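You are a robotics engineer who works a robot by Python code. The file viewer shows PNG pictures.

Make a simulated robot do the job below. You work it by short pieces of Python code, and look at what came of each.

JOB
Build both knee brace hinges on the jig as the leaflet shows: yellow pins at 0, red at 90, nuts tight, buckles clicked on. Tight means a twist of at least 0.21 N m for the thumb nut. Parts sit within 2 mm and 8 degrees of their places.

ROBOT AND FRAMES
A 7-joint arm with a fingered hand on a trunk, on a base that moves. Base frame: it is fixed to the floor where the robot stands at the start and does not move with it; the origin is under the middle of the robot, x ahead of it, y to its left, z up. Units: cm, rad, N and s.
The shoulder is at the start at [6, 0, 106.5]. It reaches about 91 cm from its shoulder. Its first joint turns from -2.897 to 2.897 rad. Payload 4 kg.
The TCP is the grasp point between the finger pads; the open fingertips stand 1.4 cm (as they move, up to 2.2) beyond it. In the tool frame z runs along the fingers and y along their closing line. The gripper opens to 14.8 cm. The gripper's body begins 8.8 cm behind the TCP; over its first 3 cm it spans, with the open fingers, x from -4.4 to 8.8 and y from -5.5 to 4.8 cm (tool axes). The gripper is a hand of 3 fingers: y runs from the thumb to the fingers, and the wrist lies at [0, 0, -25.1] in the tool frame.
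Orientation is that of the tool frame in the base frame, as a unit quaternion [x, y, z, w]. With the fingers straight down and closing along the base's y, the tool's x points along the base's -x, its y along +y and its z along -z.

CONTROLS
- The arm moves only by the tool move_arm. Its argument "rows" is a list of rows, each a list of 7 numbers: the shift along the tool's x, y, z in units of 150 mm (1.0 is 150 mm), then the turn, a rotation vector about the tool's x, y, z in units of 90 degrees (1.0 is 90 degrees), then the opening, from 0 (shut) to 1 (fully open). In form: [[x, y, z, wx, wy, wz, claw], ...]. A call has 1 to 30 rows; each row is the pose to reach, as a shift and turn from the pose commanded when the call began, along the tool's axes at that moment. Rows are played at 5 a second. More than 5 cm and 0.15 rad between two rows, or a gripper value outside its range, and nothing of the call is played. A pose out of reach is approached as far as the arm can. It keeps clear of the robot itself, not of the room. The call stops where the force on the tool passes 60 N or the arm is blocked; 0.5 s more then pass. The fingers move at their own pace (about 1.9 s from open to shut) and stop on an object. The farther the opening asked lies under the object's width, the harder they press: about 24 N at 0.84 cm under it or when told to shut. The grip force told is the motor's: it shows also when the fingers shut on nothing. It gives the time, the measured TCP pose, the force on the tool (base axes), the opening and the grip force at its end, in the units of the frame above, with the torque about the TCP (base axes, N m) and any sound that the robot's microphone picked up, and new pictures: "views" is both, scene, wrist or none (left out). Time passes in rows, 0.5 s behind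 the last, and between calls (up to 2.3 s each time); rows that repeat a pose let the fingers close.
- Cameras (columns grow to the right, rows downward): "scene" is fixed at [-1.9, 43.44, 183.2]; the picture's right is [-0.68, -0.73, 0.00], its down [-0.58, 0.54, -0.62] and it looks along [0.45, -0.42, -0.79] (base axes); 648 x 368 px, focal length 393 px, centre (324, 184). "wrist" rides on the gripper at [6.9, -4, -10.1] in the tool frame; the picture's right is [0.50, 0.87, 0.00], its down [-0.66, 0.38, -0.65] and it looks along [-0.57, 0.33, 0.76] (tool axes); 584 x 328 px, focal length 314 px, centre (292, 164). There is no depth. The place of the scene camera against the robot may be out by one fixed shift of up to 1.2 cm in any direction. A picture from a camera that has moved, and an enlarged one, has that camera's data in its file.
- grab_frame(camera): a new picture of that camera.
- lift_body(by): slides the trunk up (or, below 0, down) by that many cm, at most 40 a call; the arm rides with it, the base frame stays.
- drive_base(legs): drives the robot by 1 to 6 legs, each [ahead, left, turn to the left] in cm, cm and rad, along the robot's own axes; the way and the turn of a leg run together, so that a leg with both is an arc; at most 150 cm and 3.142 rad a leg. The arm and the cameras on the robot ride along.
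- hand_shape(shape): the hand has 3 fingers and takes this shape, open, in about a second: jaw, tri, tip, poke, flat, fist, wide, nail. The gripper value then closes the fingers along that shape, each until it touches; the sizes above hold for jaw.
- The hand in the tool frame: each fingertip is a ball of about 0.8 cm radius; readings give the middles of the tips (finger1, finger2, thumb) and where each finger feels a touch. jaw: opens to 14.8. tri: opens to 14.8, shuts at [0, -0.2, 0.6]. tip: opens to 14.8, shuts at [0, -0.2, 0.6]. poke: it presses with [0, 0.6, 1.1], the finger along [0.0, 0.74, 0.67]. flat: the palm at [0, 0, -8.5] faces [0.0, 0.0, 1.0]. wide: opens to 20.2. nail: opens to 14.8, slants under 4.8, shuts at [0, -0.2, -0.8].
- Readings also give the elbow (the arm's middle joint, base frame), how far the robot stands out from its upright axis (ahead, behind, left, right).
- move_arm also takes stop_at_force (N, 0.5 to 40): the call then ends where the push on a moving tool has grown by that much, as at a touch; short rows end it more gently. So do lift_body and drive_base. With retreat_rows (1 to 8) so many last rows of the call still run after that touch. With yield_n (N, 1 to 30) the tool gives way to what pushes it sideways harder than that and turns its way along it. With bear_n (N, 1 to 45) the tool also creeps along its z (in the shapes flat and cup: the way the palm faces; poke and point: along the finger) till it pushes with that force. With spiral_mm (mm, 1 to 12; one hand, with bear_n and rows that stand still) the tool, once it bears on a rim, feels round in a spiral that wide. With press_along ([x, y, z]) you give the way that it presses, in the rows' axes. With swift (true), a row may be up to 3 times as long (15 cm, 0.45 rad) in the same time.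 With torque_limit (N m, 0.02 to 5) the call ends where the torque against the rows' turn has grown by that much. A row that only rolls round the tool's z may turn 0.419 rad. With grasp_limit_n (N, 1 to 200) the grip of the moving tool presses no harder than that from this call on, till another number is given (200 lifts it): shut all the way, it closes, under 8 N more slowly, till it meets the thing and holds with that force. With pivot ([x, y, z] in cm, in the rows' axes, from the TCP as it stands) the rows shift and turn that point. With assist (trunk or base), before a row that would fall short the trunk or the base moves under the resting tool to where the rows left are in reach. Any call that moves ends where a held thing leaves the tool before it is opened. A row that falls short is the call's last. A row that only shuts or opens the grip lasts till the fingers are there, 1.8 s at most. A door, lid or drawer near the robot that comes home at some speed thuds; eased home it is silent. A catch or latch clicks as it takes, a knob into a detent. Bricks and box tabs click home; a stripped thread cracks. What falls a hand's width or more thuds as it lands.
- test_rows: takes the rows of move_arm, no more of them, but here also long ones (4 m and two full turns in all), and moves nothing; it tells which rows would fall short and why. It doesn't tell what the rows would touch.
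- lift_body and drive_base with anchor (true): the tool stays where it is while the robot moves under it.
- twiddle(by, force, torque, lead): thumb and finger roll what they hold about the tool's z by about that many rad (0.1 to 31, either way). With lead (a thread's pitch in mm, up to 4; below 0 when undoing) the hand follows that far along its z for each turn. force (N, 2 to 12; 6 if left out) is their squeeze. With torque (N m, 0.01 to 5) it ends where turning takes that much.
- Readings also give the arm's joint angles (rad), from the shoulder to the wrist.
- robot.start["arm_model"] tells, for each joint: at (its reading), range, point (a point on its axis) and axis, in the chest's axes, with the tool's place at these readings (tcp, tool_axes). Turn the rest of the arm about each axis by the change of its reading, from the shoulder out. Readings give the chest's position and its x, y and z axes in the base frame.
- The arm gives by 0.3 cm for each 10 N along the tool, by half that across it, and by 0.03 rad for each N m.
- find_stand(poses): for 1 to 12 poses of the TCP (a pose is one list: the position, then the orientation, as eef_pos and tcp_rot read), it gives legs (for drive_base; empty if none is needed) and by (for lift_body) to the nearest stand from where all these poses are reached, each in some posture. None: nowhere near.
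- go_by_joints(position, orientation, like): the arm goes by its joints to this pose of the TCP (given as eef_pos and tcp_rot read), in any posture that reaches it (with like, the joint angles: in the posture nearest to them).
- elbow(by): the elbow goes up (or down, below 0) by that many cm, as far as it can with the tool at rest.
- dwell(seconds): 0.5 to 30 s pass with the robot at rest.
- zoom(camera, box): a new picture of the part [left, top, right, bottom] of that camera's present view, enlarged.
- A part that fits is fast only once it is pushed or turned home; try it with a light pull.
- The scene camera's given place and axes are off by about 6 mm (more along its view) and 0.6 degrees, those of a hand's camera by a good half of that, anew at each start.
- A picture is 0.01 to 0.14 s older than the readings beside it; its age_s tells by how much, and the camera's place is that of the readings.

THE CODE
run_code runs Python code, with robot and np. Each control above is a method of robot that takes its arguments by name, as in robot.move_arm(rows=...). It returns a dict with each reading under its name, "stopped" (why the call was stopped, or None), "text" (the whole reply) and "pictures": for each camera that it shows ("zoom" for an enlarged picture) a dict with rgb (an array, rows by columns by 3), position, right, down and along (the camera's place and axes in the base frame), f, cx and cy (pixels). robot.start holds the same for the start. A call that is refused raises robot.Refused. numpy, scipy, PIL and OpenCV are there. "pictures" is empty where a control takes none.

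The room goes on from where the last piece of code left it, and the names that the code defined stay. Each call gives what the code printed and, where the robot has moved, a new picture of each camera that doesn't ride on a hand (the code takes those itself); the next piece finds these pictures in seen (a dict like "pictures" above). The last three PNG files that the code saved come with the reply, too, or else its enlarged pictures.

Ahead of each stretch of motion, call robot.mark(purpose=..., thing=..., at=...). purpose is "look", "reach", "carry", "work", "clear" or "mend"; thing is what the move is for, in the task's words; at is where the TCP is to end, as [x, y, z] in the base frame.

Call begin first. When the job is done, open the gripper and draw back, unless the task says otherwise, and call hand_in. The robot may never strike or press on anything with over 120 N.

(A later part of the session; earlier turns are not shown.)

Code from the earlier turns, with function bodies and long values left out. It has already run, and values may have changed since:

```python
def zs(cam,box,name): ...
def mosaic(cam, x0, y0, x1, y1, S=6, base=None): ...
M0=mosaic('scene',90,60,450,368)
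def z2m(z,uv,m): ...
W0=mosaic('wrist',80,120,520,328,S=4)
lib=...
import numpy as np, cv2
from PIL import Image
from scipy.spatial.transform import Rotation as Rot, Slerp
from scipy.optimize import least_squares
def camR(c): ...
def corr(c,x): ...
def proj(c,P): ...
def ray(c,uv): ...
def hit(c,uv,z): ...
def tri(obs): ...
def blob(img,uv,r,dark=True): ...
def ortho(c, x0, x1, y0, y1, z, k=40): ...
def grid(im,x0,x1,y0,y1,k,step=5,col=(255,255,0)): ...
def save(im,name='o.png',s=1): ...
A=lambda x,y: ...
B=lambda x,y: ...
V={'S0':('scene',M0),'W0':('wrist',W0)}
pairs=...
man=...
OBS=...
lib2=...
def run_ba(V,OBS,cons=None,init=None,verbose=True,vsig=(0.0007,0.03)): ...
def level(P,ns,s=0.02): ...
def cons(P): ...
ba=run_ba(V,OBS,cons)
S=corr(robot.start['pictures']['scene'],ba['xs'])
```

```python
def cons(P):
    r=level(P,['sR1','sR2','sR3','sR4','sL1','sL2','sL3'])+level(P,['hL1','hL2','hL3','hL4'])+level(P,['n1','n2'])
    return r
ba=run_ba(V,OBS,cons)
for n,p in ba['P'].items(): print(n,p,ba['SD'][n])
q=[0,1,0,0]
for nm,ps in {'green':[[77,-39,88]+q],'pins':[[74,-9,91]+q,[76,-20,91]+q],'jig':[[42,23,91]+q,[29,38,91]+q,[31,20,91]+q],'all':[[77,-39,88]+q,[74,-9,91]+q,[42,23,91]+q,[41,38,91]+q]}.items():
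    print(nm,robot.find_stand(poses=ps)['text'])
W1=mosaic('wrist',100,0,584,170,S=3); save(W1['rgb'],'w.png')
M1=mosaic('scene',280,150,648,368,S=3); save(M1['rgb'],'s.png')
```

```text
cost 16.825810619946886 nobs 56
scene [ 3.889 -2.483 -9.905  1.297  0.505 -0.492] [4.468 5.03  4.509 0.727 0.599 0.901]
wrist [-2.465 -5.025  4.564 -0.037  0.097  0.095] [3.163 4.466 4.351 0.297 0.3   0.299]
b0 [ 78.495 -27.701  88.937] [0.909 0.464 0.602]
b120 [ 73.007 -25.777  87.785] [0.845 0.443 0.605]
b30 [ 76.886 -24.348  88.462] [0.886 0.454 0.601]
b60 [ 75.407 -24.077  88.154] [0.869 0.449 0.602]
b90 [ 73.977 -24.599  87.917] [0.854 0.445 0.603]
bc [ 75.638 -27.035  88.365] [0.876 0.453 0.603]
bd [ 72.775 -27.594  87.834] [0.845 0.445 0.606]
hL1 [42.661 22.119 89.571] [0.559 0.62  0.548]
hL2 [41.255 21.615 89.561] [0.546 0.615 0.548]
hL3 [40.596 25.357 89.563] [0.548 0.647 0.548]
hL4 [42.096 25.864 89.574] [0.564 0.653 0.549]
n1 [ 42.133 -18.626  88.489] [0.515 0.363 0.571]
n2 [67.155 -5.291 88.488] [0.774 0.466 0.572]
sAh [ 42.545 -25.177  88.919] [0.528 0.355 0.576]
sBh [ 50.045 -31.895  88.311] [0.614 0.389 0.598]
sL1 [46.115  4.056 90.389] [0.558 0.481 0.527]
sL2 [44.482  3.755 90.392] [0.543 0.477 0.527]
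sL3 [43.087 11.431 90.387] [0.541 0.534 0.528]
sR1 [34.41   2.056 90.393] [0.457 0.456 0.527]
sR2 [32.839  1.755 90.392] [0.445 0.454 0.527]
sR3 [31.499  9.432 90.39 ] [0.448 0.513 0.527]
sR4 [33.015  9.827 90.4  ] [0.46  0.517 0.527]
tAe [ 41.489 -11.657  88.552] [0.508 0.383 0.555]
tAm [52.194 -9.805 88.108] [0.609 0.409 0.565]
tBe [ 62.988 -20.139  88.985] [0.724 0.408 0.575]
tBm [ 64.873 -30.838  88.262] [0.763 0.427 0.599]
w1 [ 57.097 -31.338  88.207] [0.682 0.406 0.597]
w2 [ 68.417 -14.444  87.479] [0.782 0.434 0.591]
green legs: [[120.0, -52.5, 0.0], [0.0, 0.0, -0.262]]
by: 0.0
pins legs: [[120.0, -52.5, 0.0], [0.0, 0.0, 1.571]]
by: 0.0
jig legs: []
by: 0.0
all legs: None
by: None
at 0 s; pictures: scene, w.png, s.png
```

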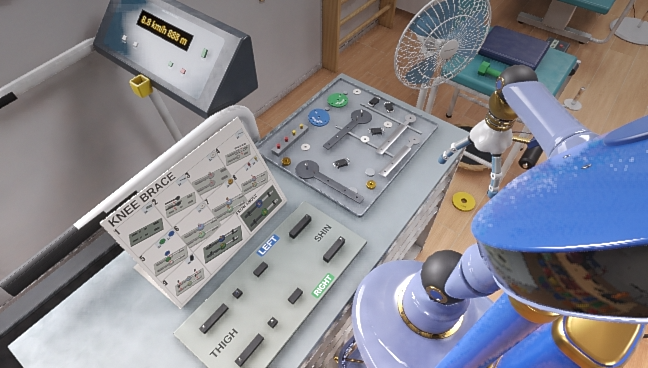

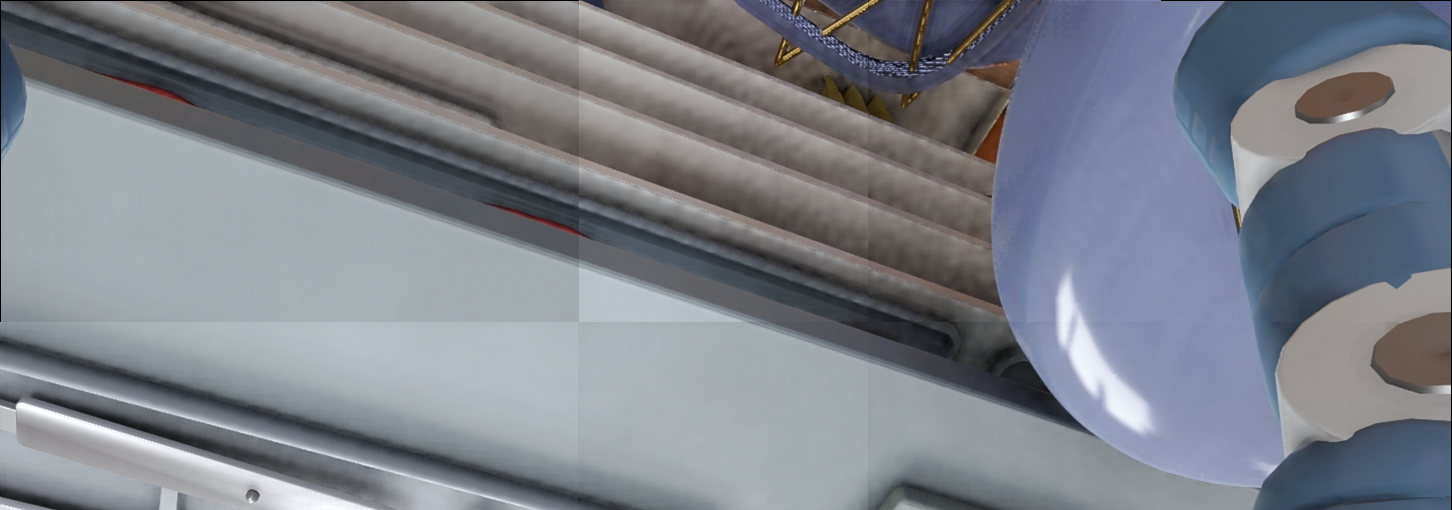

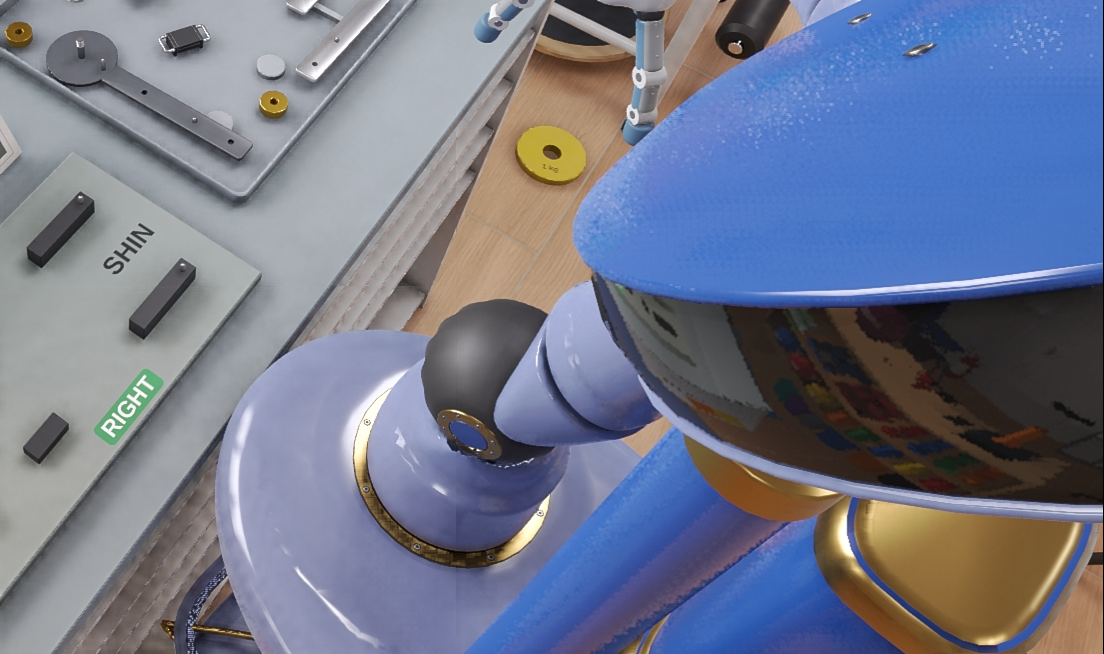

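```python
lib3=r'''
def Rtool(yaw,tilt=0,tdir=0):
    # yaw 0: start orientation; tilt: fingers point outward toward azimuth tdir (deg)
    R0=Rot.from_quat([0,1,0,0]); Rz=Rot.from_euler('z',yaw,degrees=True)
    ax=np.array([np.sin(np.radians(tdir)),-np.cos(np.radians(tdir)),0])
    return Rot.from_rotvec(ax*np.radians(tilt))*Rz*R0
'''
exec(lib3)
print(Rtool(0,10,0).apply([0,0,1]))
S=corr(M0,ba['xs']); S1=corr(robot.start['pictures']['scene'],ba['xs'])
print('plate',hit(S1,(463,201),1.5),'table',hit(S1,(469,131),86.3),hit(S,B(850,1020),86.3),hit(S,B(1240,430),86.3),hit(S,A(797,60),86.3))
print('floor things',hit(S1,(430,128),2),hit(S1,(480,165),2),hit(S1,(525,165),5))
for P in ([77.5,-38.7,88.5],[73.5,-8,91]):
  for tilt in (0,5,10,15,20,30):
    print(P,tilt,robot.find_stand(poses=[P+list(Rtool(0,tilt,0).as_quat())])['text'].replace('\n',' '))
for x in (66,68,70,71,72,73,74):
    print(x,robot.find_stand(poses=[[x,-30,88.5]+list(Rtool(0,0,0).as_quat())])['text'].replace('\n',' '))
```

```text
[ 0.174  0.    -0.985]
plate [  40.08  -104.906    1.5  ] table [ 36.444 -62.951  86.3  ] [15.977 28.724 86.3  ] [22.91  -0.717 86.3  ] [ 90.496 -52.767  86.3  ]
floor things [  90.034 -138.164    2.   ] [  49.054 -134.967    2.   ] [  29.957 -152.194    5.   ]
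[77.5, -38.7, 88.5] 0 legs: [[120.0, -52.5, 0.0], [0.0, 0.0, -0.262]] by: 0.0
[77.5, -38.7, 88.5] 5 legs: [[7.5, -45.0, 0.0]] by: 0.0
[77.5, -38.7, 88.5] 10 legs: [[7.5, -45.0, 0.0]] by: 0.0
[77.5, -38.7, 88.5] 15 legs: [[7.5, -45.0, 0.0]] by: 0.0
[77.5, -38.7, 88.5] 20 legs: [[7.5, -45.0, 0.0]] by: 0.0
[77.5, -38.7, 88.5] 30 legs: [[7.5, -30.0, 0.0], [0.0, 0.0, 0.262]] by: 0.0
[73.5, -8, 91] 0 legs: None by: None
[73.5, -8, 91] 5 legs: [[7.5, -30.0, 0.0], [0.0, 0.0, 0.262]] by: 0.0
[73.5, -8, 91] 10 legs: [[7.5, -30.0, 0.0], [0.0, 0.0, 0.262]] by: 0.0
[73.5, -8, 91] 15 legs: [] by: 0.0
[73.5, -8, 91] 20 legs: [] by: 0.0
[73.5, -8, 91] 30 legs: [] by: 0.0
66 legs: [[7.5, -30.0, 0.0], [0.0, 0.0, 0.262]] by: 0.0
68 legs: [[7.5, -30.0, 0.0], [0.0, 0.0, 0.262]] by: 0.0
70 legs: [[7.5, -30.0, 0.0], [0.0, 0.0, 0.262]] by: 0.0
71 legs: [[7.5, -30.0, 0.0], [0.0, 0.0, 0.262]] by: 0.0
72 legs: [[7.5, -30.0, 0.0], [0.0, 0.0, 0.262]] by: 0.0
73 legs: [[7.5, -30.0, 0.0], [0.0, 0.0, 0.262]] by: 0.0
74 legs: [[7.5, -30.0, 0.0], [0.0, 0.0, 0.262]] by: 0.0
at 0 s; pictures: scene
```

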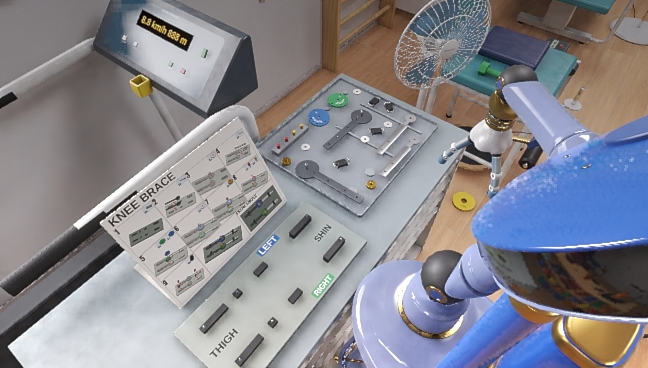

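```python
qq=list(Rtool(0).as_quat())
for P in ([6,-68,92],[6,-75,92],[6,-85,92],[20,-70,92],[40,-60,92],[50,-55,92],[60,-40,92],[65,-32,92],[70,-20,92],[72,-10,92],[72,0,100],[60,45,125]):
    print(P,robot.find_stand(poses=[P+qq])['text'].replace('\n',' '))
print(robot.find_stand(poses=[[65,-32,89]+qq,[40,32,91]+qq])['text'])
print(robot.find_stand(poses=[[76,-47.5,88]+qq,[41.6,23.7,91]+qq])['text'])
print(robot.find_stand(poses=[[69,-49,88]+qq,[39,39,91]+qq])['text'])
M2=mosaic('scene',320,170,440,368,S=6); save(M2['rgb'],'s.png')
```

```text
[6, -68, 92] legs: [[0.0, -22.5, 0.0]] by: 0.0
[6, -75, 92] legs: [[0.0, -22.5, 0.0]] by: 0.0
[6, -85, 92] legs: [[0.0, -37.5, 0.0]] by: 0.0
[20, -70, 92] legs: [[0.0, -22.5, 0.0]] by: 0.0
[40, -60, 92] legs: [[0.0, -22.5, 0.0]] by: 0.0
[50, -55, 92] legs: [[0.0, -30.0, 0.0]] by: 0.0
[60, -40, 92] legs: [[7.5, -30.0, 0.0], [0.0, 0.0, 0.262]] by: 0.0
[65, -32, 92] legs: [[7.5, -30.0, 0.0], [0.0, 0.0, 0.262]] by: 0.0
[70, -20, 92] legs: [[7.5, -30.0, 0.0], [0.0, 0.0, 0.262]] by: 0.0
[72, -10, 92] legs: [[7.5, -30.0, 0.0], [0.0, 0.0, 0.262]] by: 0.0
[72, 0, 100] legs: None by: None
[60, 45, 125] legs: None by: None
legs: [[0.0, -15.0, 0.0]]
by: 0.0
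legs: None
by: None
legs: None
by: None
at 0 s; pictures: scene, s.png
```

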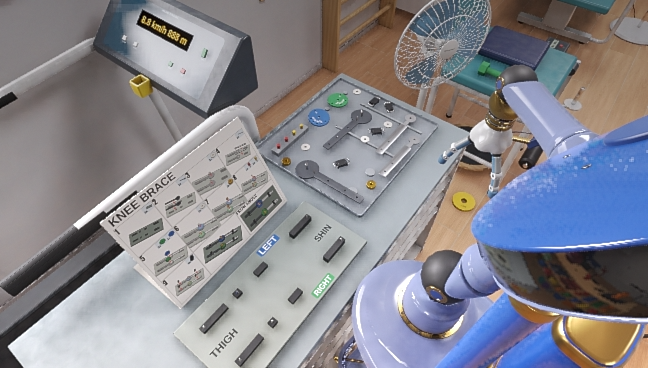

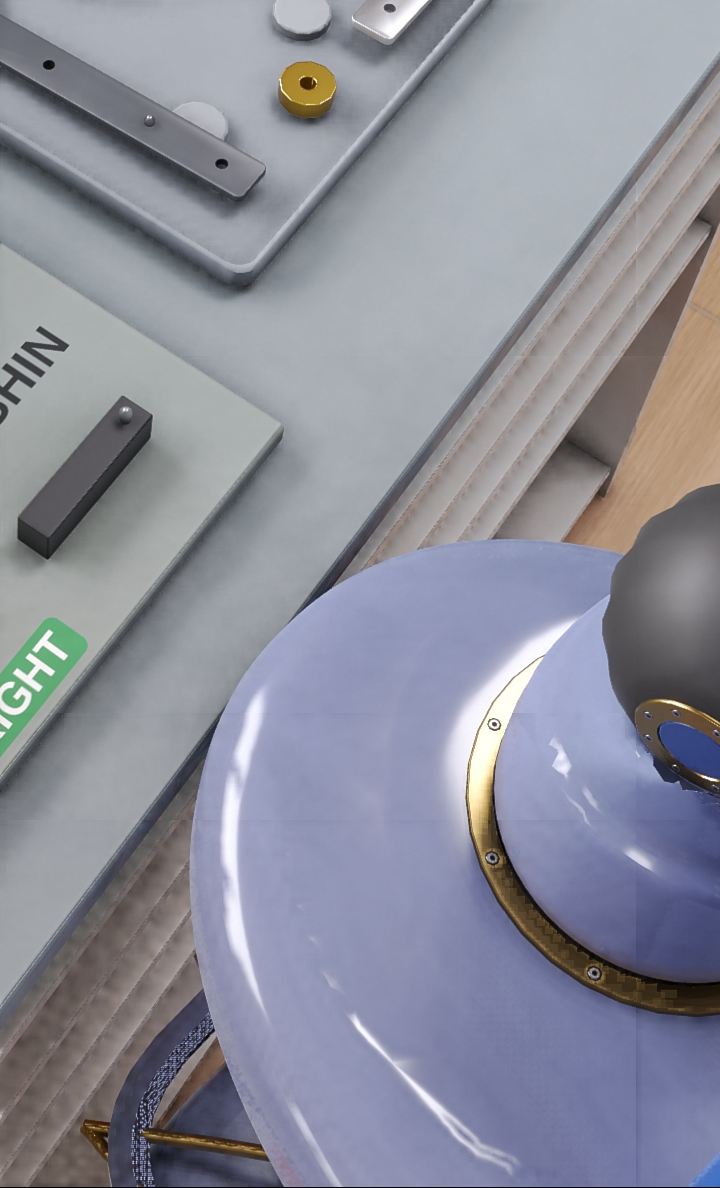

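```python
S2=corr(M2,ba['xs']); W1c=corr(W1,ba['xw'])
sil_s=np.array([(620,552),(520,540),(440,547),(370,567),(320,597),(270,642),(230,700),(205,770),(191,850),(192,930),(210,1020),(240,1110),(275,1185)],float)
sil_w=np.array([(1022,50),(1002,130),(992,210),(1003,300),(1030,370),(1075,425),(1130,462),(1190,482),(1250,488)],float)
for z in (76,80,84,86,88,90):
    a=hit(S2,sil_s,z); b=hit(W1c,sil_w,z)
    u=np.array([np.cos(0.22),np.sin(0.22),0])
    print(z,'max x',a[:,0].max().round(1),b[:,0].max().round(1),'max u',(a@u).max().round(1),(b@u).max().round(1))
print(hit(S2,sil_s,86)[:,:2].T); print(hit(W1c,sil_w,86)[:,:2].T)
e=hit(S2,np.array([(718,52),(560,254),(330,575),(180,758),(0,997)],float),86.5); print(e@u, e[:,:2].T)
e=hit(W1c,np.array([(40,84),(560,253),(1080,433)],float),86.5); print(e@u,e[:,:2].T)
print('gold tip',tri([(S2,(82,1128)),(W1c,(905,105))]),tri([(S2,(82,1128)),(W1c,(780,64))]))
print('shelf foot',hit(S2,(607,495),0)@u)
```

```text
76 max x 25.4 26.5 max u 24.8 29.8
80 max x 24.3 25.2 max u 24.1 27.6
84 max x 23.2 23.9 max u 23.4 25.3
86 max x 22.7 23.2 max u 23.0 24.2
88 max x 22.2 22.5 max u 22.7 23.1
90 max x 21.6 21.8 max u 22.3 21.9
[[ 15.043  18.495  20.715  22.18   22.687  22.685  21.968  20.462  18.401  16.013  12.989   9.785   6.964]
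 [-10.957  -8.047  -5.073  -1.969   0.789   4.017   7.268  10.317  13.209  15.525  17.518  19.073  20.033]]
[[ 12.514  14.854  17.276  19.906  21.822  22.948  23.186  22.595  21.401]
 [-12.333 -10.86   -8.877  -5.545  -1.906   2.215   6.236   9.795  12.662]]
[21.04  21.953 22.411 23.295 23.803] [[ 29.96   27.263  22.99   21.433  19.193]
 [-37.567 -21.32   -0.113  10.899  23.242]]
[20.519 21.342 22.939] [[ 30.347  26.944  22.99 ]
 [-41.685 -22.694   2.305]]
gold tip [23.496 12.664 27.011] [29.135  7.795  1.899]
shelf foot 21.079581016409982
at 0 s; pictures: none, as the robot has not moved
```

```python
save(grid(ortho(S,36,90,-60,0,88,24),36,90,-60,0,24,2),'t.png')
save(grid(ortho(S,22,52,-4,48,89.6,26),22,52,-4,48,26,2),'j.png')
```

```text
at 0 s; pictures: t.png, j.png
```

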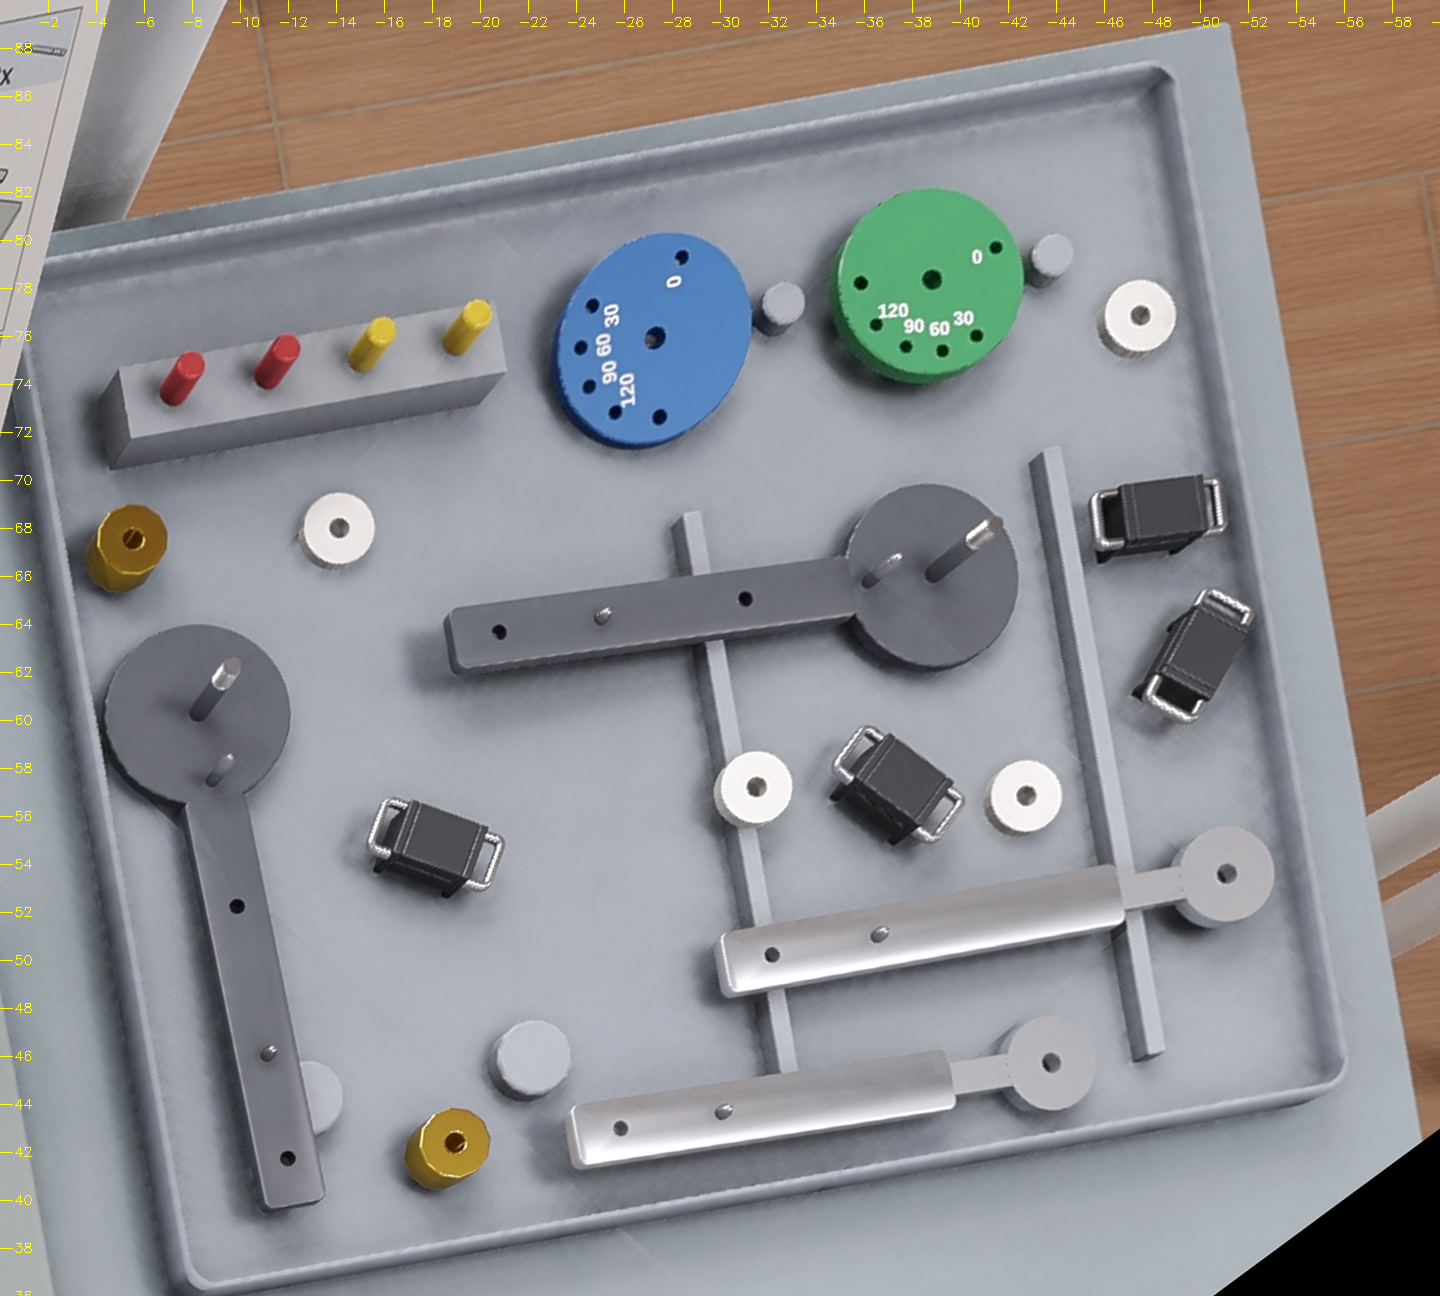

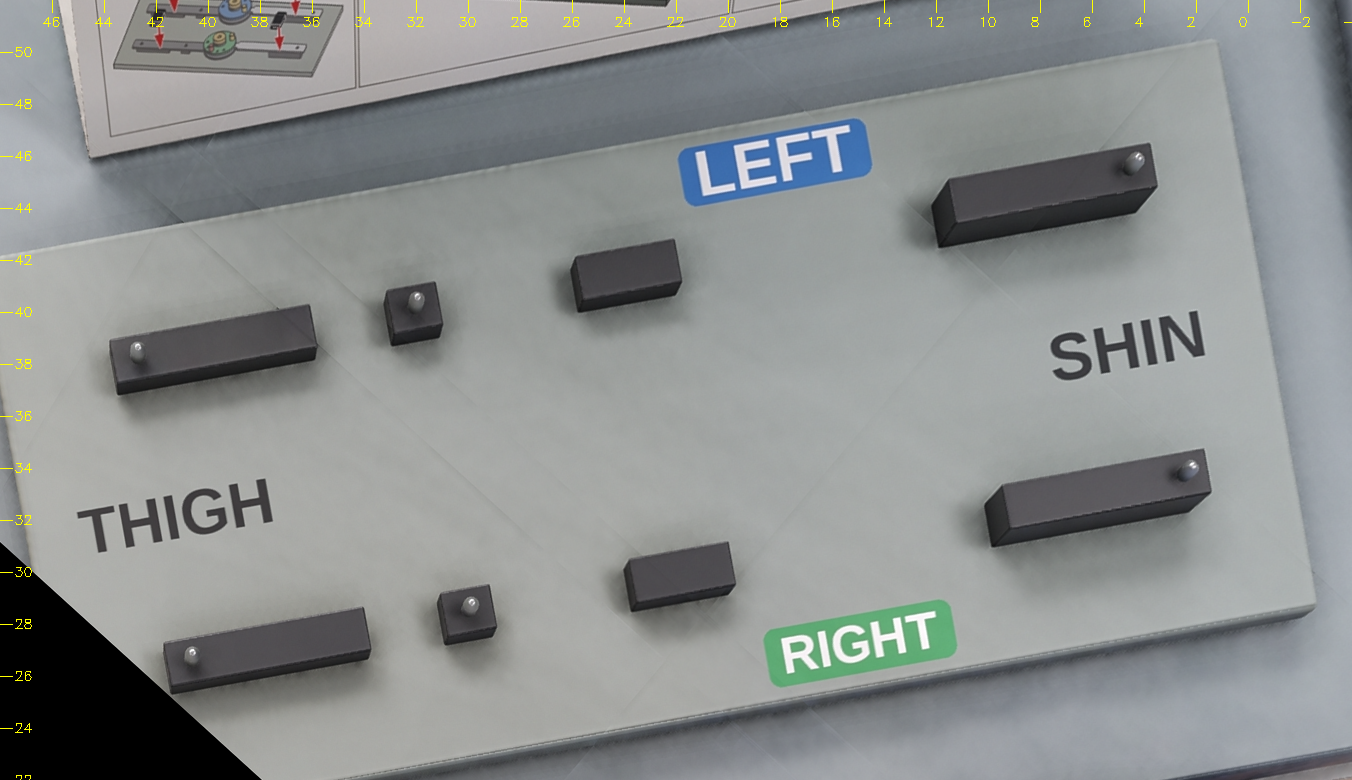

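```python
lib4=r'''
ST={}
def upd(r,quiet=False):
    if 'eef_pos' in r:
        ST['r']=r; ST['p']=np.array(r['eef_pos'],float); ST['R']=Rot.from_quat(r['tcp_rot'])
        if not quiet: show(r)
    return r
def ypr(R):
    z=R.apply([0,0,1]); y=R.apply([0,1,0])
    return round(np.degrees(np.arctan2(-y[0],y[1])),2),np.round(np.degrees(z[:2]),2)
def show(r):
    known=('stopped','text','clock','eef_pos','tcp_rot','wrist_force','wrist_torque','grip_width','gripper_force','shape','fingertips','joint angles','elbow','trunk travel left (down, up)','robot x, y, heading','stands out','chest position','chest axes','pictures')
    print('t',r.get('clock'),'p',r['eef_pos'],'yaw,tilt',*ypr(Rot.from_quat(r['tcp_rot'])),'F',r['wrist_force'],'T',r['wrist_torque'],'w',r['grip_width'],'gf',r['gripper_force'],'stop',r['stopped'],{k:v for k,v in r.items() if k not in known})
def tips(): print('tips',ST['r']['fingertips'],'q',ST['r']['joint angles'],'chest',ST['r']['chest position'])
def rows_for(poses,claws,p0=None,R0=None):
    p0=ST['p'] if p0 is None else p0; R0=ST['R'] if R0 is None else R0
    return [[float(a) for a in np.r_[R0.inv().apply(np.array(p)-p0)/15,(R0.inv()*R).as_rotvec()/(np.pi/2),np.clip(c,0,1)]] for (p,R),c in zip(poses,claws)]
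def path(pts,R1,yawdelta=None,vmax=4.2,wmax=0.135,rot_span=(0,1),nmin=3,round_r=5.,p0=None,R0=None):
    p0=ST['p'] if p0 is None else p0; R0=ST['R'] if R0 is None else R0
    W=[np.array(p0,float)]+[np.array(p,float) for p in pts]
    dense=[W[0]]
    for i in range(1,len(W)-1):
        a,b,c=W[i-1],W[i],W[i+1]; la,lc=np.linalg.norm(b-a),np.linalg.norm(c-b)
        ra=min(round_r,la*(0.75 if i==1 else 0.5)); rc=min(round_r,lc*(0.75 if i==len(W)-2 else 0.5))
        s=b+(a-b)/la*ra; e=b+(c-b)/lc*rc
        for t in np.linspace(0,1,12): dense.append((1-t)**2*s+2*t*(1-t)*b+t*t*e)
    dense.append(W[-1]); dense=np.array(dense)
    cum=np.r_[0,np.cumsum(np.linalg.norm(np.diff(dense,axis=0),axis=1)+1e-9)]; Ln=cum[-1]
    if yawdelta is None: rv=(R1*R0.inv()).as_rotvec(); Rf=lambda t:Rot.from_rotvec(rv*t)*R0
    else:
        rest=((Rot.from_euler('z',yawdelta,degrees=True)*R0).inv()*R1).as_rotvec()
        Rf=lambda t:Rot.from_euler('z',yawdelta*t,degrees=True)*R0*Rot.from_rotvec(rest*t)
    ss=np.linspace(0,1,600); PP=np.stack([np.interp(ss*Ln,cum,dense[:,k]) for k in range(3)],1)
    tt=np.clip((ss-rot_span[0])/(rot_span[1]-rot_span[0]),0,1)
    ang=sum((Rf(t+0.1)*Rf(t).inv()).magnitude() for t in np.arange(0,0.99,0.1))
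    cost=np.r_[0,np.cumsum(np.maximum(np.diff(ss)*Ln/vmax,np.diff(tt)*ang/wmax)+1e-9)]
    n=max(nmin,int(np.ceil(cost[-1]))+2)
    w=np.ones(n); w[0]=0.45; w[-1]=0.3
    if n>3: w[-2]=0.7; w[1]=0.85
    s=np.interp(np.cumsum(w)/w.sum()*cost[-1],cost,ss)
    return [(np.array([np.interp(a,ss,PP[:,k]) for k in range(3)]),Rf(float(np.interp(a,ss,tt)))) for a in s]
def go(pts,R1=None,claw=None,claw_span=(0,0.7),hold=0,test=False,quiet=False,pk={},**kw):
    if np.ndim(pts)==1: pts=[pts]
    R1=ST['R'] if R1 is None else R1
    ps=path(pts,R1,**pk); ps=ps+[ps[-1]]*hold
    c0=ST['claw']; c1=c0 if claw is None else claw
    n=len(ps); cl=[c0+(c1-c0)*np.clip(((i+1)/n-claw_span[0])/(claw_span[1]-claw_span[0]),0,1) for i in range(n)]
    if test:
        print(n,'rows',robot.test_rows(rows=rows_for(ps,cl)[::max(1,(n+29)//30)] )['text']); return
    while ps:
        k=len(ps) if len(ps)<=30 else (len(ps)+1)//2
        r=upd(robot.move_arm(rows=rows_for(ps[:k],cl[:k]),**kw),quiet); ST['claw']=cl[k-1]; ps=ps[k:]; cl=cl[k:]
        if r['stopped']: break
    return r
def roi(cam,c,P,half=None,S=6):
    # enlarged picture around the 3D point P (c: corrected plain camera)
    W,H=(648,368) if cam=='scene' else (584,328)
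    u,v=proj(c,P); bw,bh=W/S,H/S
    x=float(np.clip(u-bw/2,0,W-bw)); y=float(np.clip(v-bh/2,0,H-bh))
    return robot.zoom(camera=cam,box=[x,y,x+bw,y+bh])['pictures']['zoom']
def wfull(S=3):
    c=mosaic('wrist',0,0,584,328,S=S); c['tp']=ST['p'].copy(); c['tR']=ST['R']; c['tips']=np.array(ST['r']['fingertips']); return c
'''
open('lib4.py','w').write(lib3+lib4); exec(lib4)
upd(robot.start); ST['claw']=1.0
tgt=[52.1,-9.1,98]
go([[40,-15,106],tgt],Rtool(10),claw=6.2/14.8,test=True)
robot.mark(purpose='reach',thing='thigh bar',at=[52.1,-9.1,88.6])
r=go([[42,-14,106],tgt],Rtool(10),claw=6.2/14.8,pk=dict(round_r=12)); tips()
W2=wfull(); save(W2['rgb'],'w.png')
```

```text
t 0.0 p [18.36, -26.68, 110.61] yaw,tilt -0.0 [0. 0.] F [0.0, 0.1, -0.2] T [0.02, -0.01, 0.01] w 14.77 gf 0.0 stop None {'arm_model': {'at': [-0.17401, -0.44733, -0.97145, 2.01097, -0.37053, 1.40656, -2.25584], 'range': [[-2.86234, 2.86234], [-1.46608, 2.05949], [-2.56563, 2.56563], [0.03491, 2.56563], [-2.86234, 2.86234], [-2.00713, 2.00713], [-3.00197, 3.00197]], 'point': [[6.01, 0.0, -16.17], [6.01, 0.0, 0.02], [1.7, -0.76, 9.12], [-5.98, -5.17, 31.26], [1.52, -13.0, 32.92], [18.32, -26.73, 29.33], [18.32, -26.73, 22.33]], 'axis': [[-0.0001, 0.0, -1.0], [-0.1731, 0.9849, 0.0], [-0.426, -0.0749, 0.9016], [0.6356, 0.6844, 0.3572], [0.764, -0.6242, -0.1635], [0.6327, 0.7744, 0.0], [0.0, -0.0001, -1.0]], 'slides': [False, False, False, False, False, False, False], 'tcp': [18.32, -26.73, 4.26], 'tool_axes': [[-1.0, 0.0001, 0.0], [0.0001, 1.0, -0.0001], [0.0, -0.0001, -1.0]]}}
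12 rows every row is in reach
fingertips at the last pose, as now bent (base frame): [[44.4, -6.3, 97.5], [58.3, -3.9, 97.5], [53.5, -17.2, 97.5]]
t 2.9 p [52.1, -9.11, 97.94] yaw,tilt 9.98 [-0.34 -0.03] F [-0.8, -1.0, 0.0] T [0.0, -0.01, 0.01] w 6.3 gf 0.1 stop None {"joints allow a turn about the tool's z of": [5.76, -0.873]}
tips [[3.45, 2.02, 0.6], [-3.42, 1.99, 0.59], [0.0, -3.95, 0.52]] q [-0.351, 0.522, -0.744, 1.662, 0.382, 1.117, -2.244] chest [0.08, -0.05, 106.53]
at 3 s; pictures: scene, w.png
```

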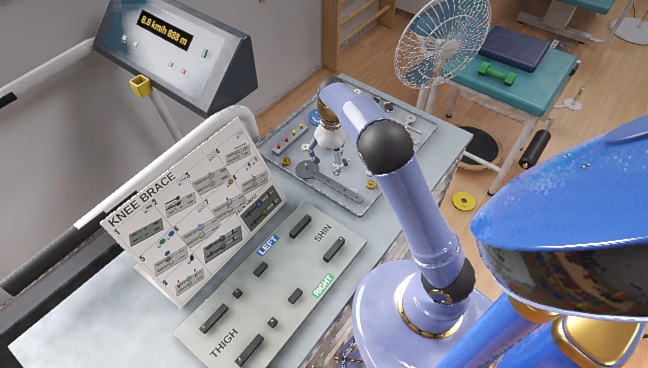

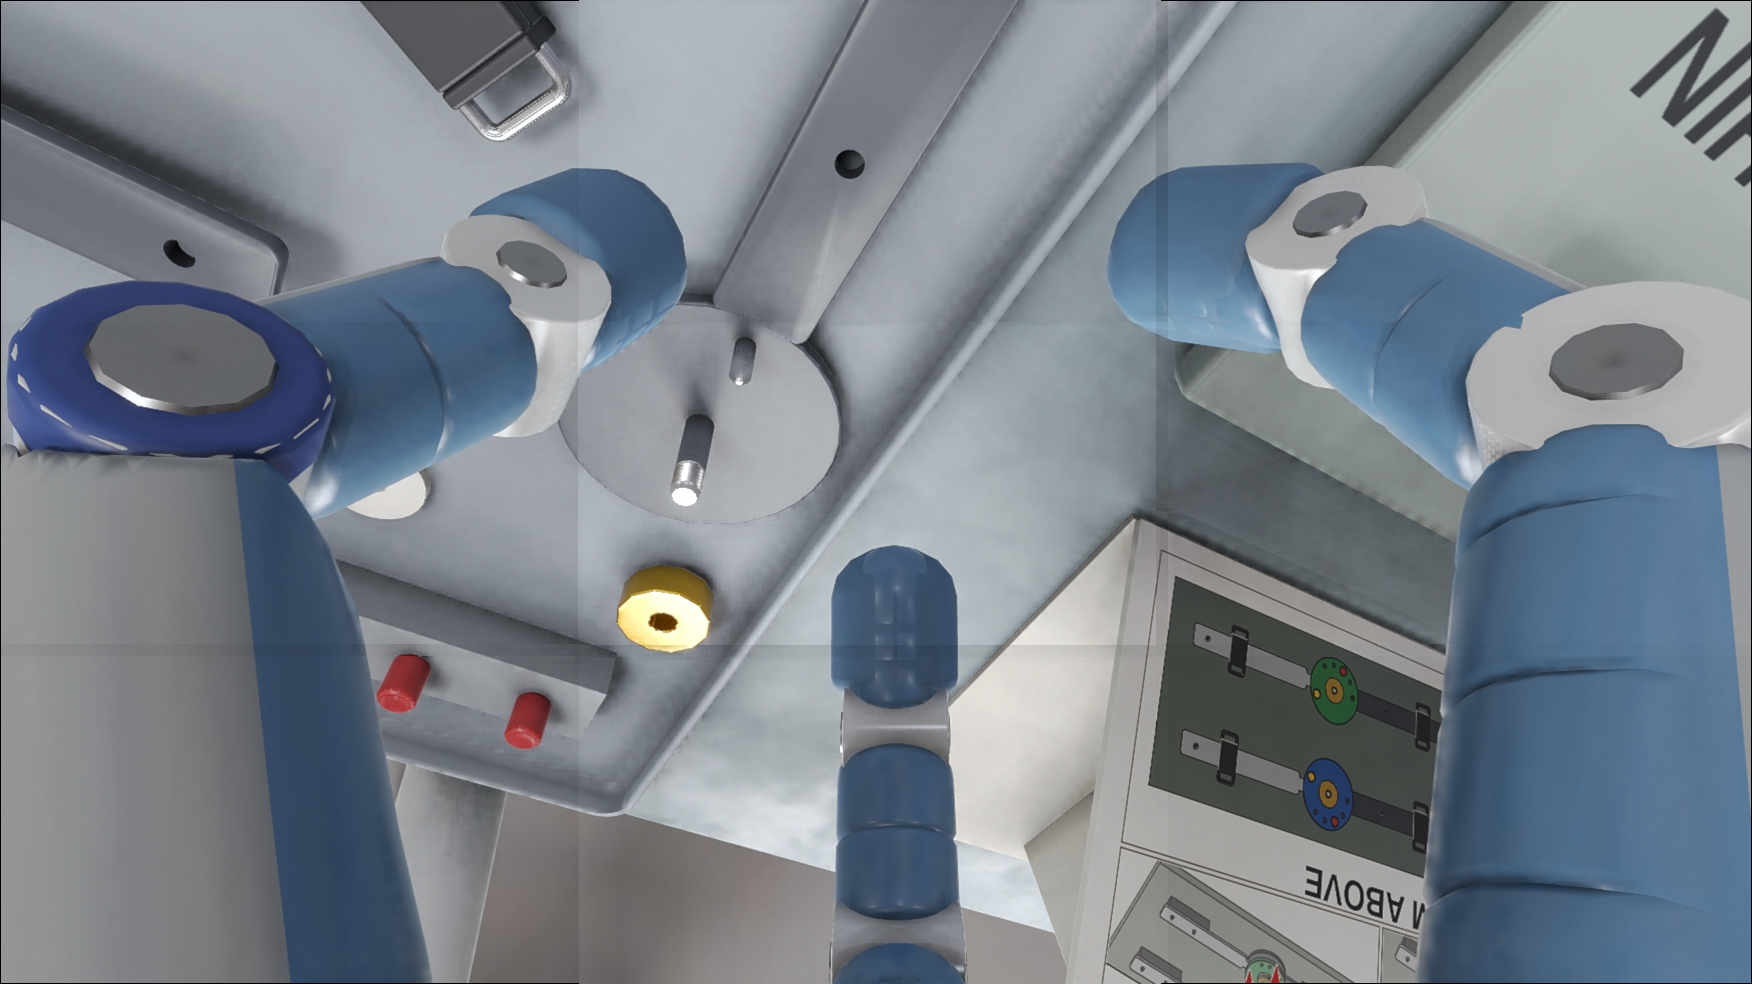

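```python
lib5=r'''
from scipy.ndimage import map_coordinates, gaussian_filter
def basis(n):
    n=np.array(n,float); n/=np.linalg.norm(n); a=np.cross([0,1,0],n); a/=np.linalg.norm(a); return a,np.cross(n,a),n
def onplane(c,uv,P,n):
    d=ray(c,uv); t=((np.array(P)-c['position'])@n)/(d@n); return c['position']+t[...,None]*d
def fitc(c,P,r,n=(0,0,1),pol=0,band=0.35,fixr=False,arc=None,chan=None,its=3,N=72,sig=0.8):
    # pol>0: brighter outside, <0: brighter inside. returns centre, radius, rms, edge pixels
    a,b,n=basis(n); P=np.array(P,float)
    u,v=proj(c,P); R=int(np.abs(proj(c,P+np.array([a,b,-a,-b])*(r*1.5+band))-[u,v]).max())+12
    x0,y0=max(0,int(u)-R),max(0,int(v)-R); sub=c['rgb'][y0:int(v)+R,x0:int(u)+R].astype(float)
    g=gaussian_filter(sub.mean(2) if chan is None else sub@np.array(chan,float),sig)
    th=np.linspace(0,2*np.pi,N,endpoint=False)
    if arc is not None: th=np.radians(np.concatenate([np.linspace(s,e,max(4,int(N*(e-s)/360*1.5))) for s,e in np.reshape(arc,(-1,2))]))
    D=np.cos(th)[:,None]*a+np.sin(th)[:,None]*b
    for it in range(its):
        bw=band*(1,0.6,0.4,0.3,0.3)[it]; s=np.linspace(-bw,bw,61)
        Q=P+(r+s)[None,:,None]*D[:,None,:]; uv=proj(c,Q)
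        val=map_coordinates(g,[uv[...,1]-y0,uv[...,0]-x0],order=3,mode='nearest')
        gr=np.gradient(val,axis=1); gr=np.abs(gr) if pol==0 else gr*pol
        k=gr[:,1:-1].argmax(1)+1; m=gr[np.arange(len(k)),k]; ok=(m>0.2*np.percentile(m,70))&(k>1)&(k<59)
        E=P+(r+s[k])[:,None]*D; E=E[ok]; xy=np.stack([(E-P)@a,(E-P)@b],1)
        f=lambda p:np.hypot(*(xy-p[:2]).T)-(r if fixr else p[2])
        px=np.linalg.norm(P-c['position'])/c['f']
        so=least_squares(f,[0,0,r],loss='cauchy',f_scale=px*(2 if it==0 else 0.8))
        P=P+so.x[0]*a+so.x[1]*b
        if not fixr: r=so.x[2]
    return dict(P=P,r=r,uv=proj(c,P),rms=np.median(np.abs(so.fun))/px,E=proj(c,E),n=n,c=c)
def sheet(fs,name='f.png',sz=220,cols=6,pad=1.5):
    ims=[]
    for lab,f in fs:
        c=f['c']; a,b,n=basis(f['n']); th=np.linspace(0,6.29,60)
        C=proj(c,f['P']+f['r']*(np.cos(th)[:,None]*a+np.sin(th)[:,None]*b)); R=np.abs(C-f['uv']).max()*pad+4; k=sz/2/R
        M=np.array([[k,0,sz/2-k*f['uv'][0]],[0,k,sz/2-k*f['uv'][1]]]); im=cv2.warpAffine(c['rgb'],M,(sz,sz),flags=cv2.INTER_CUBIC)
        for q in C[::2]: cv2.circle(im,tuple(np.round(M@[*q,1]).astype(int).tolist()),1,(255,0,0),-1)
        cv2.circle(im,(sz//2,sz//2),1,(0,255,0),-1); cv2.putText(im,lab,(3,14),0,0.45,(255,255,0),1); ims.append(im)
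    cols=min(cols,len(ims))
    while len(ims)%cols: ims.append(np.zeros((sz,sz,3),np.uint8))
    save(np.vstack([np.hstack(ims[i:i+cols]) for i in range(0,len(ims),cols)]),name)
def cc(v): return corr(V[v][1],ba['xs'] if V[v][0]=='scene' else ba['xw']+ba['xv'].get(v,0))
def setobs(v,n,uv,s):
    OBS[:]=[o for o in OBS if not(o[0]==v and o[1]==n)]; OBS.append((v,n,np.array(uv,float),s))
'''
open('lib5.py','w').write(lib5); exec(lib5)
V['W2']=('wrist',W2); FS=[]
def circ(v,n,uv,z,r,pol=1,s=0.7,band=None,**k):
    c=cc(v); f=fitc(c,hit(c,uv,z),r,pol=pol,band=band or r*0.5,**k); setobs(v,n,f['uv'],s); FS.append((v+' '+n,f)); print(v,n,f['uv'],'r %.3f rms %.2f'%(f['r'],f['rms'])); return f
for v,n,uv,sg in list(OBS):
    if n in ('sAh','sBh','tAe','tAm','tBe','tBm','w1','w2','n1','n2','bc'):
        circ(v,n,uv,ba['P'][n][2],0.28 if n[0] in 'st' else 0.36)
circ('W2','tAm',(849,163),88.1,0.28); circ('W2','tBe',(179,253),89,0.28); circ('W2','n2',(663,622),88.5,0.34)
circ('W2','tAb',(684,494),90.5,0.28,pol=-1)
sheet(FS,sz=150,cols=9)
```

```text
S0 sAh [1769.198  667.629] r 0.302 rms 0.11
W0 sAh [545.552 216.429] r 0.311 rms 0.20
S0 sBh [1748.885  535.262] r 0.308 rms 0.07
W0 sBh [302.479 269.234] r 0.311 rms 0.09
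S0 tAe [1601.324  823.377] r 0.314 rms 0.07
W0 tAe [894.881 322.363] r 0.299 rms 0.20
S0 tAm [1428.443  724.406] r 0.310 rms 0.07
W0 tAm [804.324 473.909] r 0.290 rms 0.17
S0 tBe [1433.567  504.524] r 0.298 rms 0.11
W0 tBe [489.722 546.052] r 0.303 rms 0.19
S0 tBm [1547.038  406.361] r 0.294 rms 0.19
W0 tBm [244.029 484.494] r 0.303 rms 0.22
S0 w1 [1649.765  473.893] r 0.409 rms 0.06
W0 w1 [274.255 379.91 ] r 0.413 rms 0.08
S0 w2 [1292.727  520.691] r 0.410 rms 0.05
W0 w2 [569.552 603.99 ] r 0.403 rms 0.18
S0 bc [1373.745  341.458] r 0.439 rms 0.44
W0 bc [274.622 620.236] r 0.432 rms 0.53
S0 n1 [1687.324  742.74 ] r 0.413 rms 0.10
W0 n1 [721.797 267.829] r 0.441 rms 0.26
S0 n2 [1177.201  602.852] r 0.404 rms 0.06
W0 n2 [742.872 658.291] r 0.419 rms 0.24
W2 tAm [849.311 164.025] r 0.320 rms 0.08
W2 tBe [179.122 253.319] r 0.320 rms 0.21
W2 n2 [662.68  621.709] r 0.427 rms 0.40
W2 tAb [683.952 496.482] r 0.301 rms 0.09
at 3 s; pictures: f.png
```

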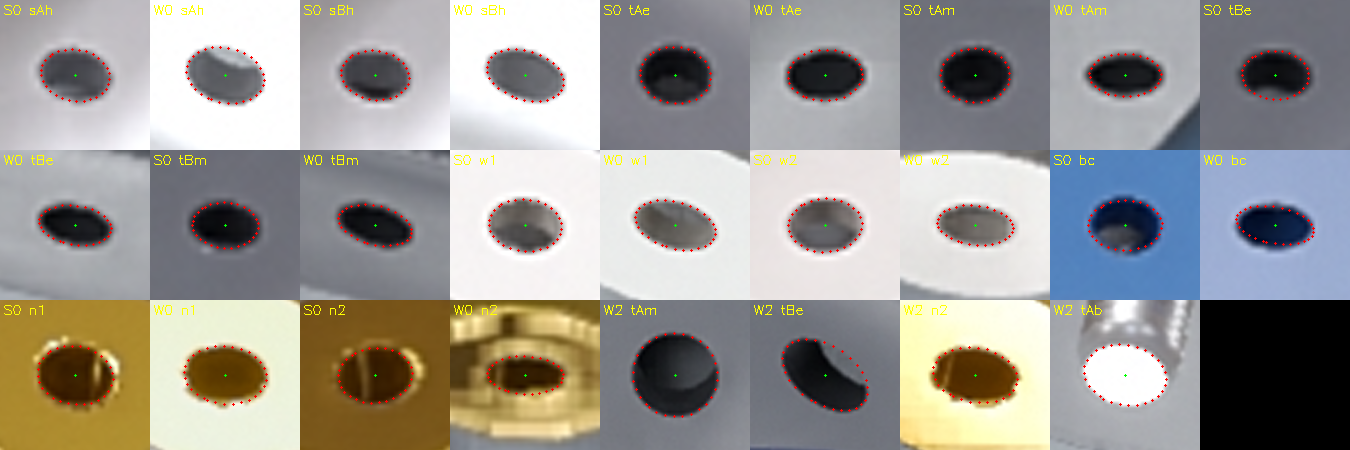

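```python
FIX={}
def tipsw(c): return c['tp']+c['tR'].apply(c['tips'])
def fit_tip(v,i,uv=None,chan=(-1,0,1),pol=-1,span=65):
    c=cc(v); raw=V[v][1]; P=tipsw(raw)[i]; P0=P.copy()
    if uv is not None: P=c['position']+ray(c,uv)*np.linalg.norm(P-c['position'])
    a,b,n=basis(c['position']-P); d=raw['tR'].apply([0,0,1]); an=np.degrees(np.arctan2(d@b,d@a))
    f=fitc(c,P,0.8,n=n,pol=pol,band=0.25,arc=(an-span,an+span),chan=chan); 
    return f,P0
FS=[]
for i,uv in enumerate([(1196,258),(895,608),(600,255)]):
    f,P0=fit_tip('W2',i,uv,span=85); FS.append((str(i),f)); print(f['uv'],f['r'],f['rms'],proj(cc('W2'),P0))
for v,uv in (('S0',A(486,919)),('W2',(700,415))):
    c=cc(v); f=fitc(c,hit(c,uv,87.8),3.85,band=0.4,pol=0,arc=(-70,70),N=150); FS.append((v,f)); print(f['P'],f['r'],f['uv'])
sheet(FS,sz=330,cols=5,pad=1.3)
```

```text
[1207.324  205.35 ] 0.47792663954258285 0.9525317603825951 [1158.541  283.289]
[893.885 609.953] 1.0807289800990927 0.5425726406480157 [884.109 602.77 ]
[596.057 260.385] 1.1041502949113267 0.5612466167007045 [612.458 288.447]
[60.216 -8.324 87.8  ] 3.933025985590982 [1305.604  655.308]
[60.663 -8.25  87.8  ] 3.771081645381206 [698.223 419.516]
at 3 s; pictures: f.png
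```

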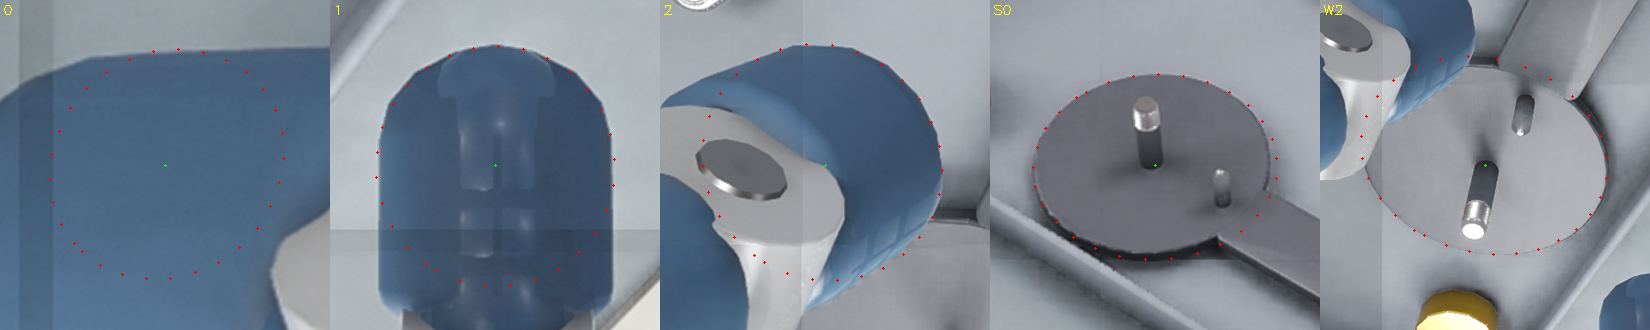

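```python
lib2b=lib2.replace("        if cons:","""        for (v,uv,dep,Pt,ax,sg) in TOOLC:
            c=corr(V[v][1],x[6:12]); r.append([((c['position']+ray(c,uv)*dep-Pt)@ax)/sg])
        if cons:""")
open('lib2.py','w').write(lib2b); exec(lib2b)
ax=W2['tR'].apply([0.5,0.866,0]); Pt=tipsw(W2)[1]
TOOLC=[('W2',(894.3,620),np.linalg.norm(Pt-W2['position']),Pt,ax,0.04)]
for v,n,uv,s in [('S0','tAb',A(481,869),1.5),('W0','tAb',(747,622),1.5),
 ('S0','lg',B(568,112),1.2),('S0','lb',B(536,62),1.2),('W0','lg',(1169,662),1.2),('W0','lb',(1163,733),1.2),('W2','lg',(1334,691),1.0),('W2','lb',(1328,793),1.0),
 ('S0','pR1',A(226,702),1.5),('S0','pR2',A(297,641),1.5),('W0','pR1',(668,731),1.5),('W0','pR2',(594,719),1.5),('W2','pR1',(523,735),2),('W2','pR2',(397,699),2),
 ('S0','pY1',A(366,581),1.5),('S0','pY2',A(433,524),1.5),('W0','pY1',(518,707),1.5),('W0','pY2',(439,694),1.5)]:
    setobs(v,n,uv,s)
OBS[:]=[o for o in OBS if o[1]!='bc']
def cons(P):
    r=level(P,['sR1','sR2','sR3','sR4','sL1','sL2','sL3'])+level(P,['hL1','hL2','hL3','hL4'])+level(P,['n1','n2'])+level(P,['pR1','pR2','pY1','pY2'])
    return r
ba=run_ba(V,OBS,cons,init=ba['P'])
for n,p in ba['P'].items():
    if n[0] in 'tnwp' or n in('sL1','hL1'): print(n,p,ba['SD'][n])
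print(ba['xv'])
```

```text
cost 24.33535618405692 nobs 76
scene [  2.342  -1.573 -10.378   0.601   0.391  -1.825] [3.394 3.481 2.231 0.457 0.428 0.371]
wrist [-3.502 -4.077  3.206 -0.223  0.003  0.121] [1.498 2.332 3.211 0.053 0.287 0.297]
 res S0 hL4 [0.291 3.779]
hL1 [43.148 22.818 89.078] [0.213 0.204 0.323]
n1 [ 42.643 -18.562  88.   ] [0.243 0.181 0.307]
n2 [68.033 -4.994 87.997] [0.233 0.209 0.307]
pR1 [73.734 -6.465 89.873] [0.25  0.221 0.316]
pR2 [ 74.449 -10.38   89.873] [0.256 0.221 0.317]
pY1 [ 75.196 -14.338  89.874] [0.265 0.228 0.317]
pY2 [ 75.898 -18.291  89.872] [0.272 0.228 0.317]
sL1 [46.662  4.464 89.903] [0.225 0.193 0.308]
tAb [61.287 -8.07  90.136] [0.241 0.201 0.317]
tAe [ 41.957 -11.504  88.057] [0.235 0.181 0.305]
tAm [52.824 -9.607 87.61 ] [0.229 0.19  0.305]
tBe [ 63.728 -20.076  88.519] [0.249 0.204 0.314]
tBm [ 65.633 -30.917  87.814] [0.276 0.21  0.327]
w1 [ 57.746 -31.435  87.76 ] [0.273 0.2   0.323]
w2 [ 69.252 -14.293  86.988] [0.25  0.212 0.316]
{'W0': array([-0.   ,  0.   ,  0.   ,  0.   ,  0.003,  0.003]), 'W2': array([ 0.   , -0.   , -0.   , -0.001, -0.003, -0.001])}
at 3 s; pictures: none, as the robot has not moved
```

```python
M3=mosaic('scene',295,120,375,200,S=6); c=corr(M3,ba['xs'])
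im=cv2.resize(M3['rgb'],None,fx=2,fy=2,interpolation=cv2.INTER_CUBIC)
for P in tipsw(W2):
    u=proj(c,P)*2+0.5; rr=0.8*c['f']/np.linalg.norm(P-c['position'])*2
    cv2.circle(im,tuple(np.round(u).astype(int).tolist()),int(rr),(255,0,0),1)
save(im,'s.png')
# bar edges in the wrist view
c=cc('W2'); Pm=ba['P']['tAm']; Pe=ba['P']['tAe']
save(grid(ortho(c,48,66,-14,-3,87.55,50),48,66,-14,-3,50,1),'o.png')
f=fitc(c,Pm-[0,0,0.4],0.32,pol=-1,band=0.12,fixr=True,arc=(-60,60)); print(tri([(c,f['uv']),({'position':Pm,'right':np.array([1.,0,0]),'down':np.array([0,-1.,0]),'along':np.array([0,0,-1.]),'f':1,'cx':0,'cy':0},(0,0))]),Pm)
```

```text
[52.81  -9.589 87.073] [52.824 -9.607 87.61 ]
at 3 s; pictures: s.png, o.png
```

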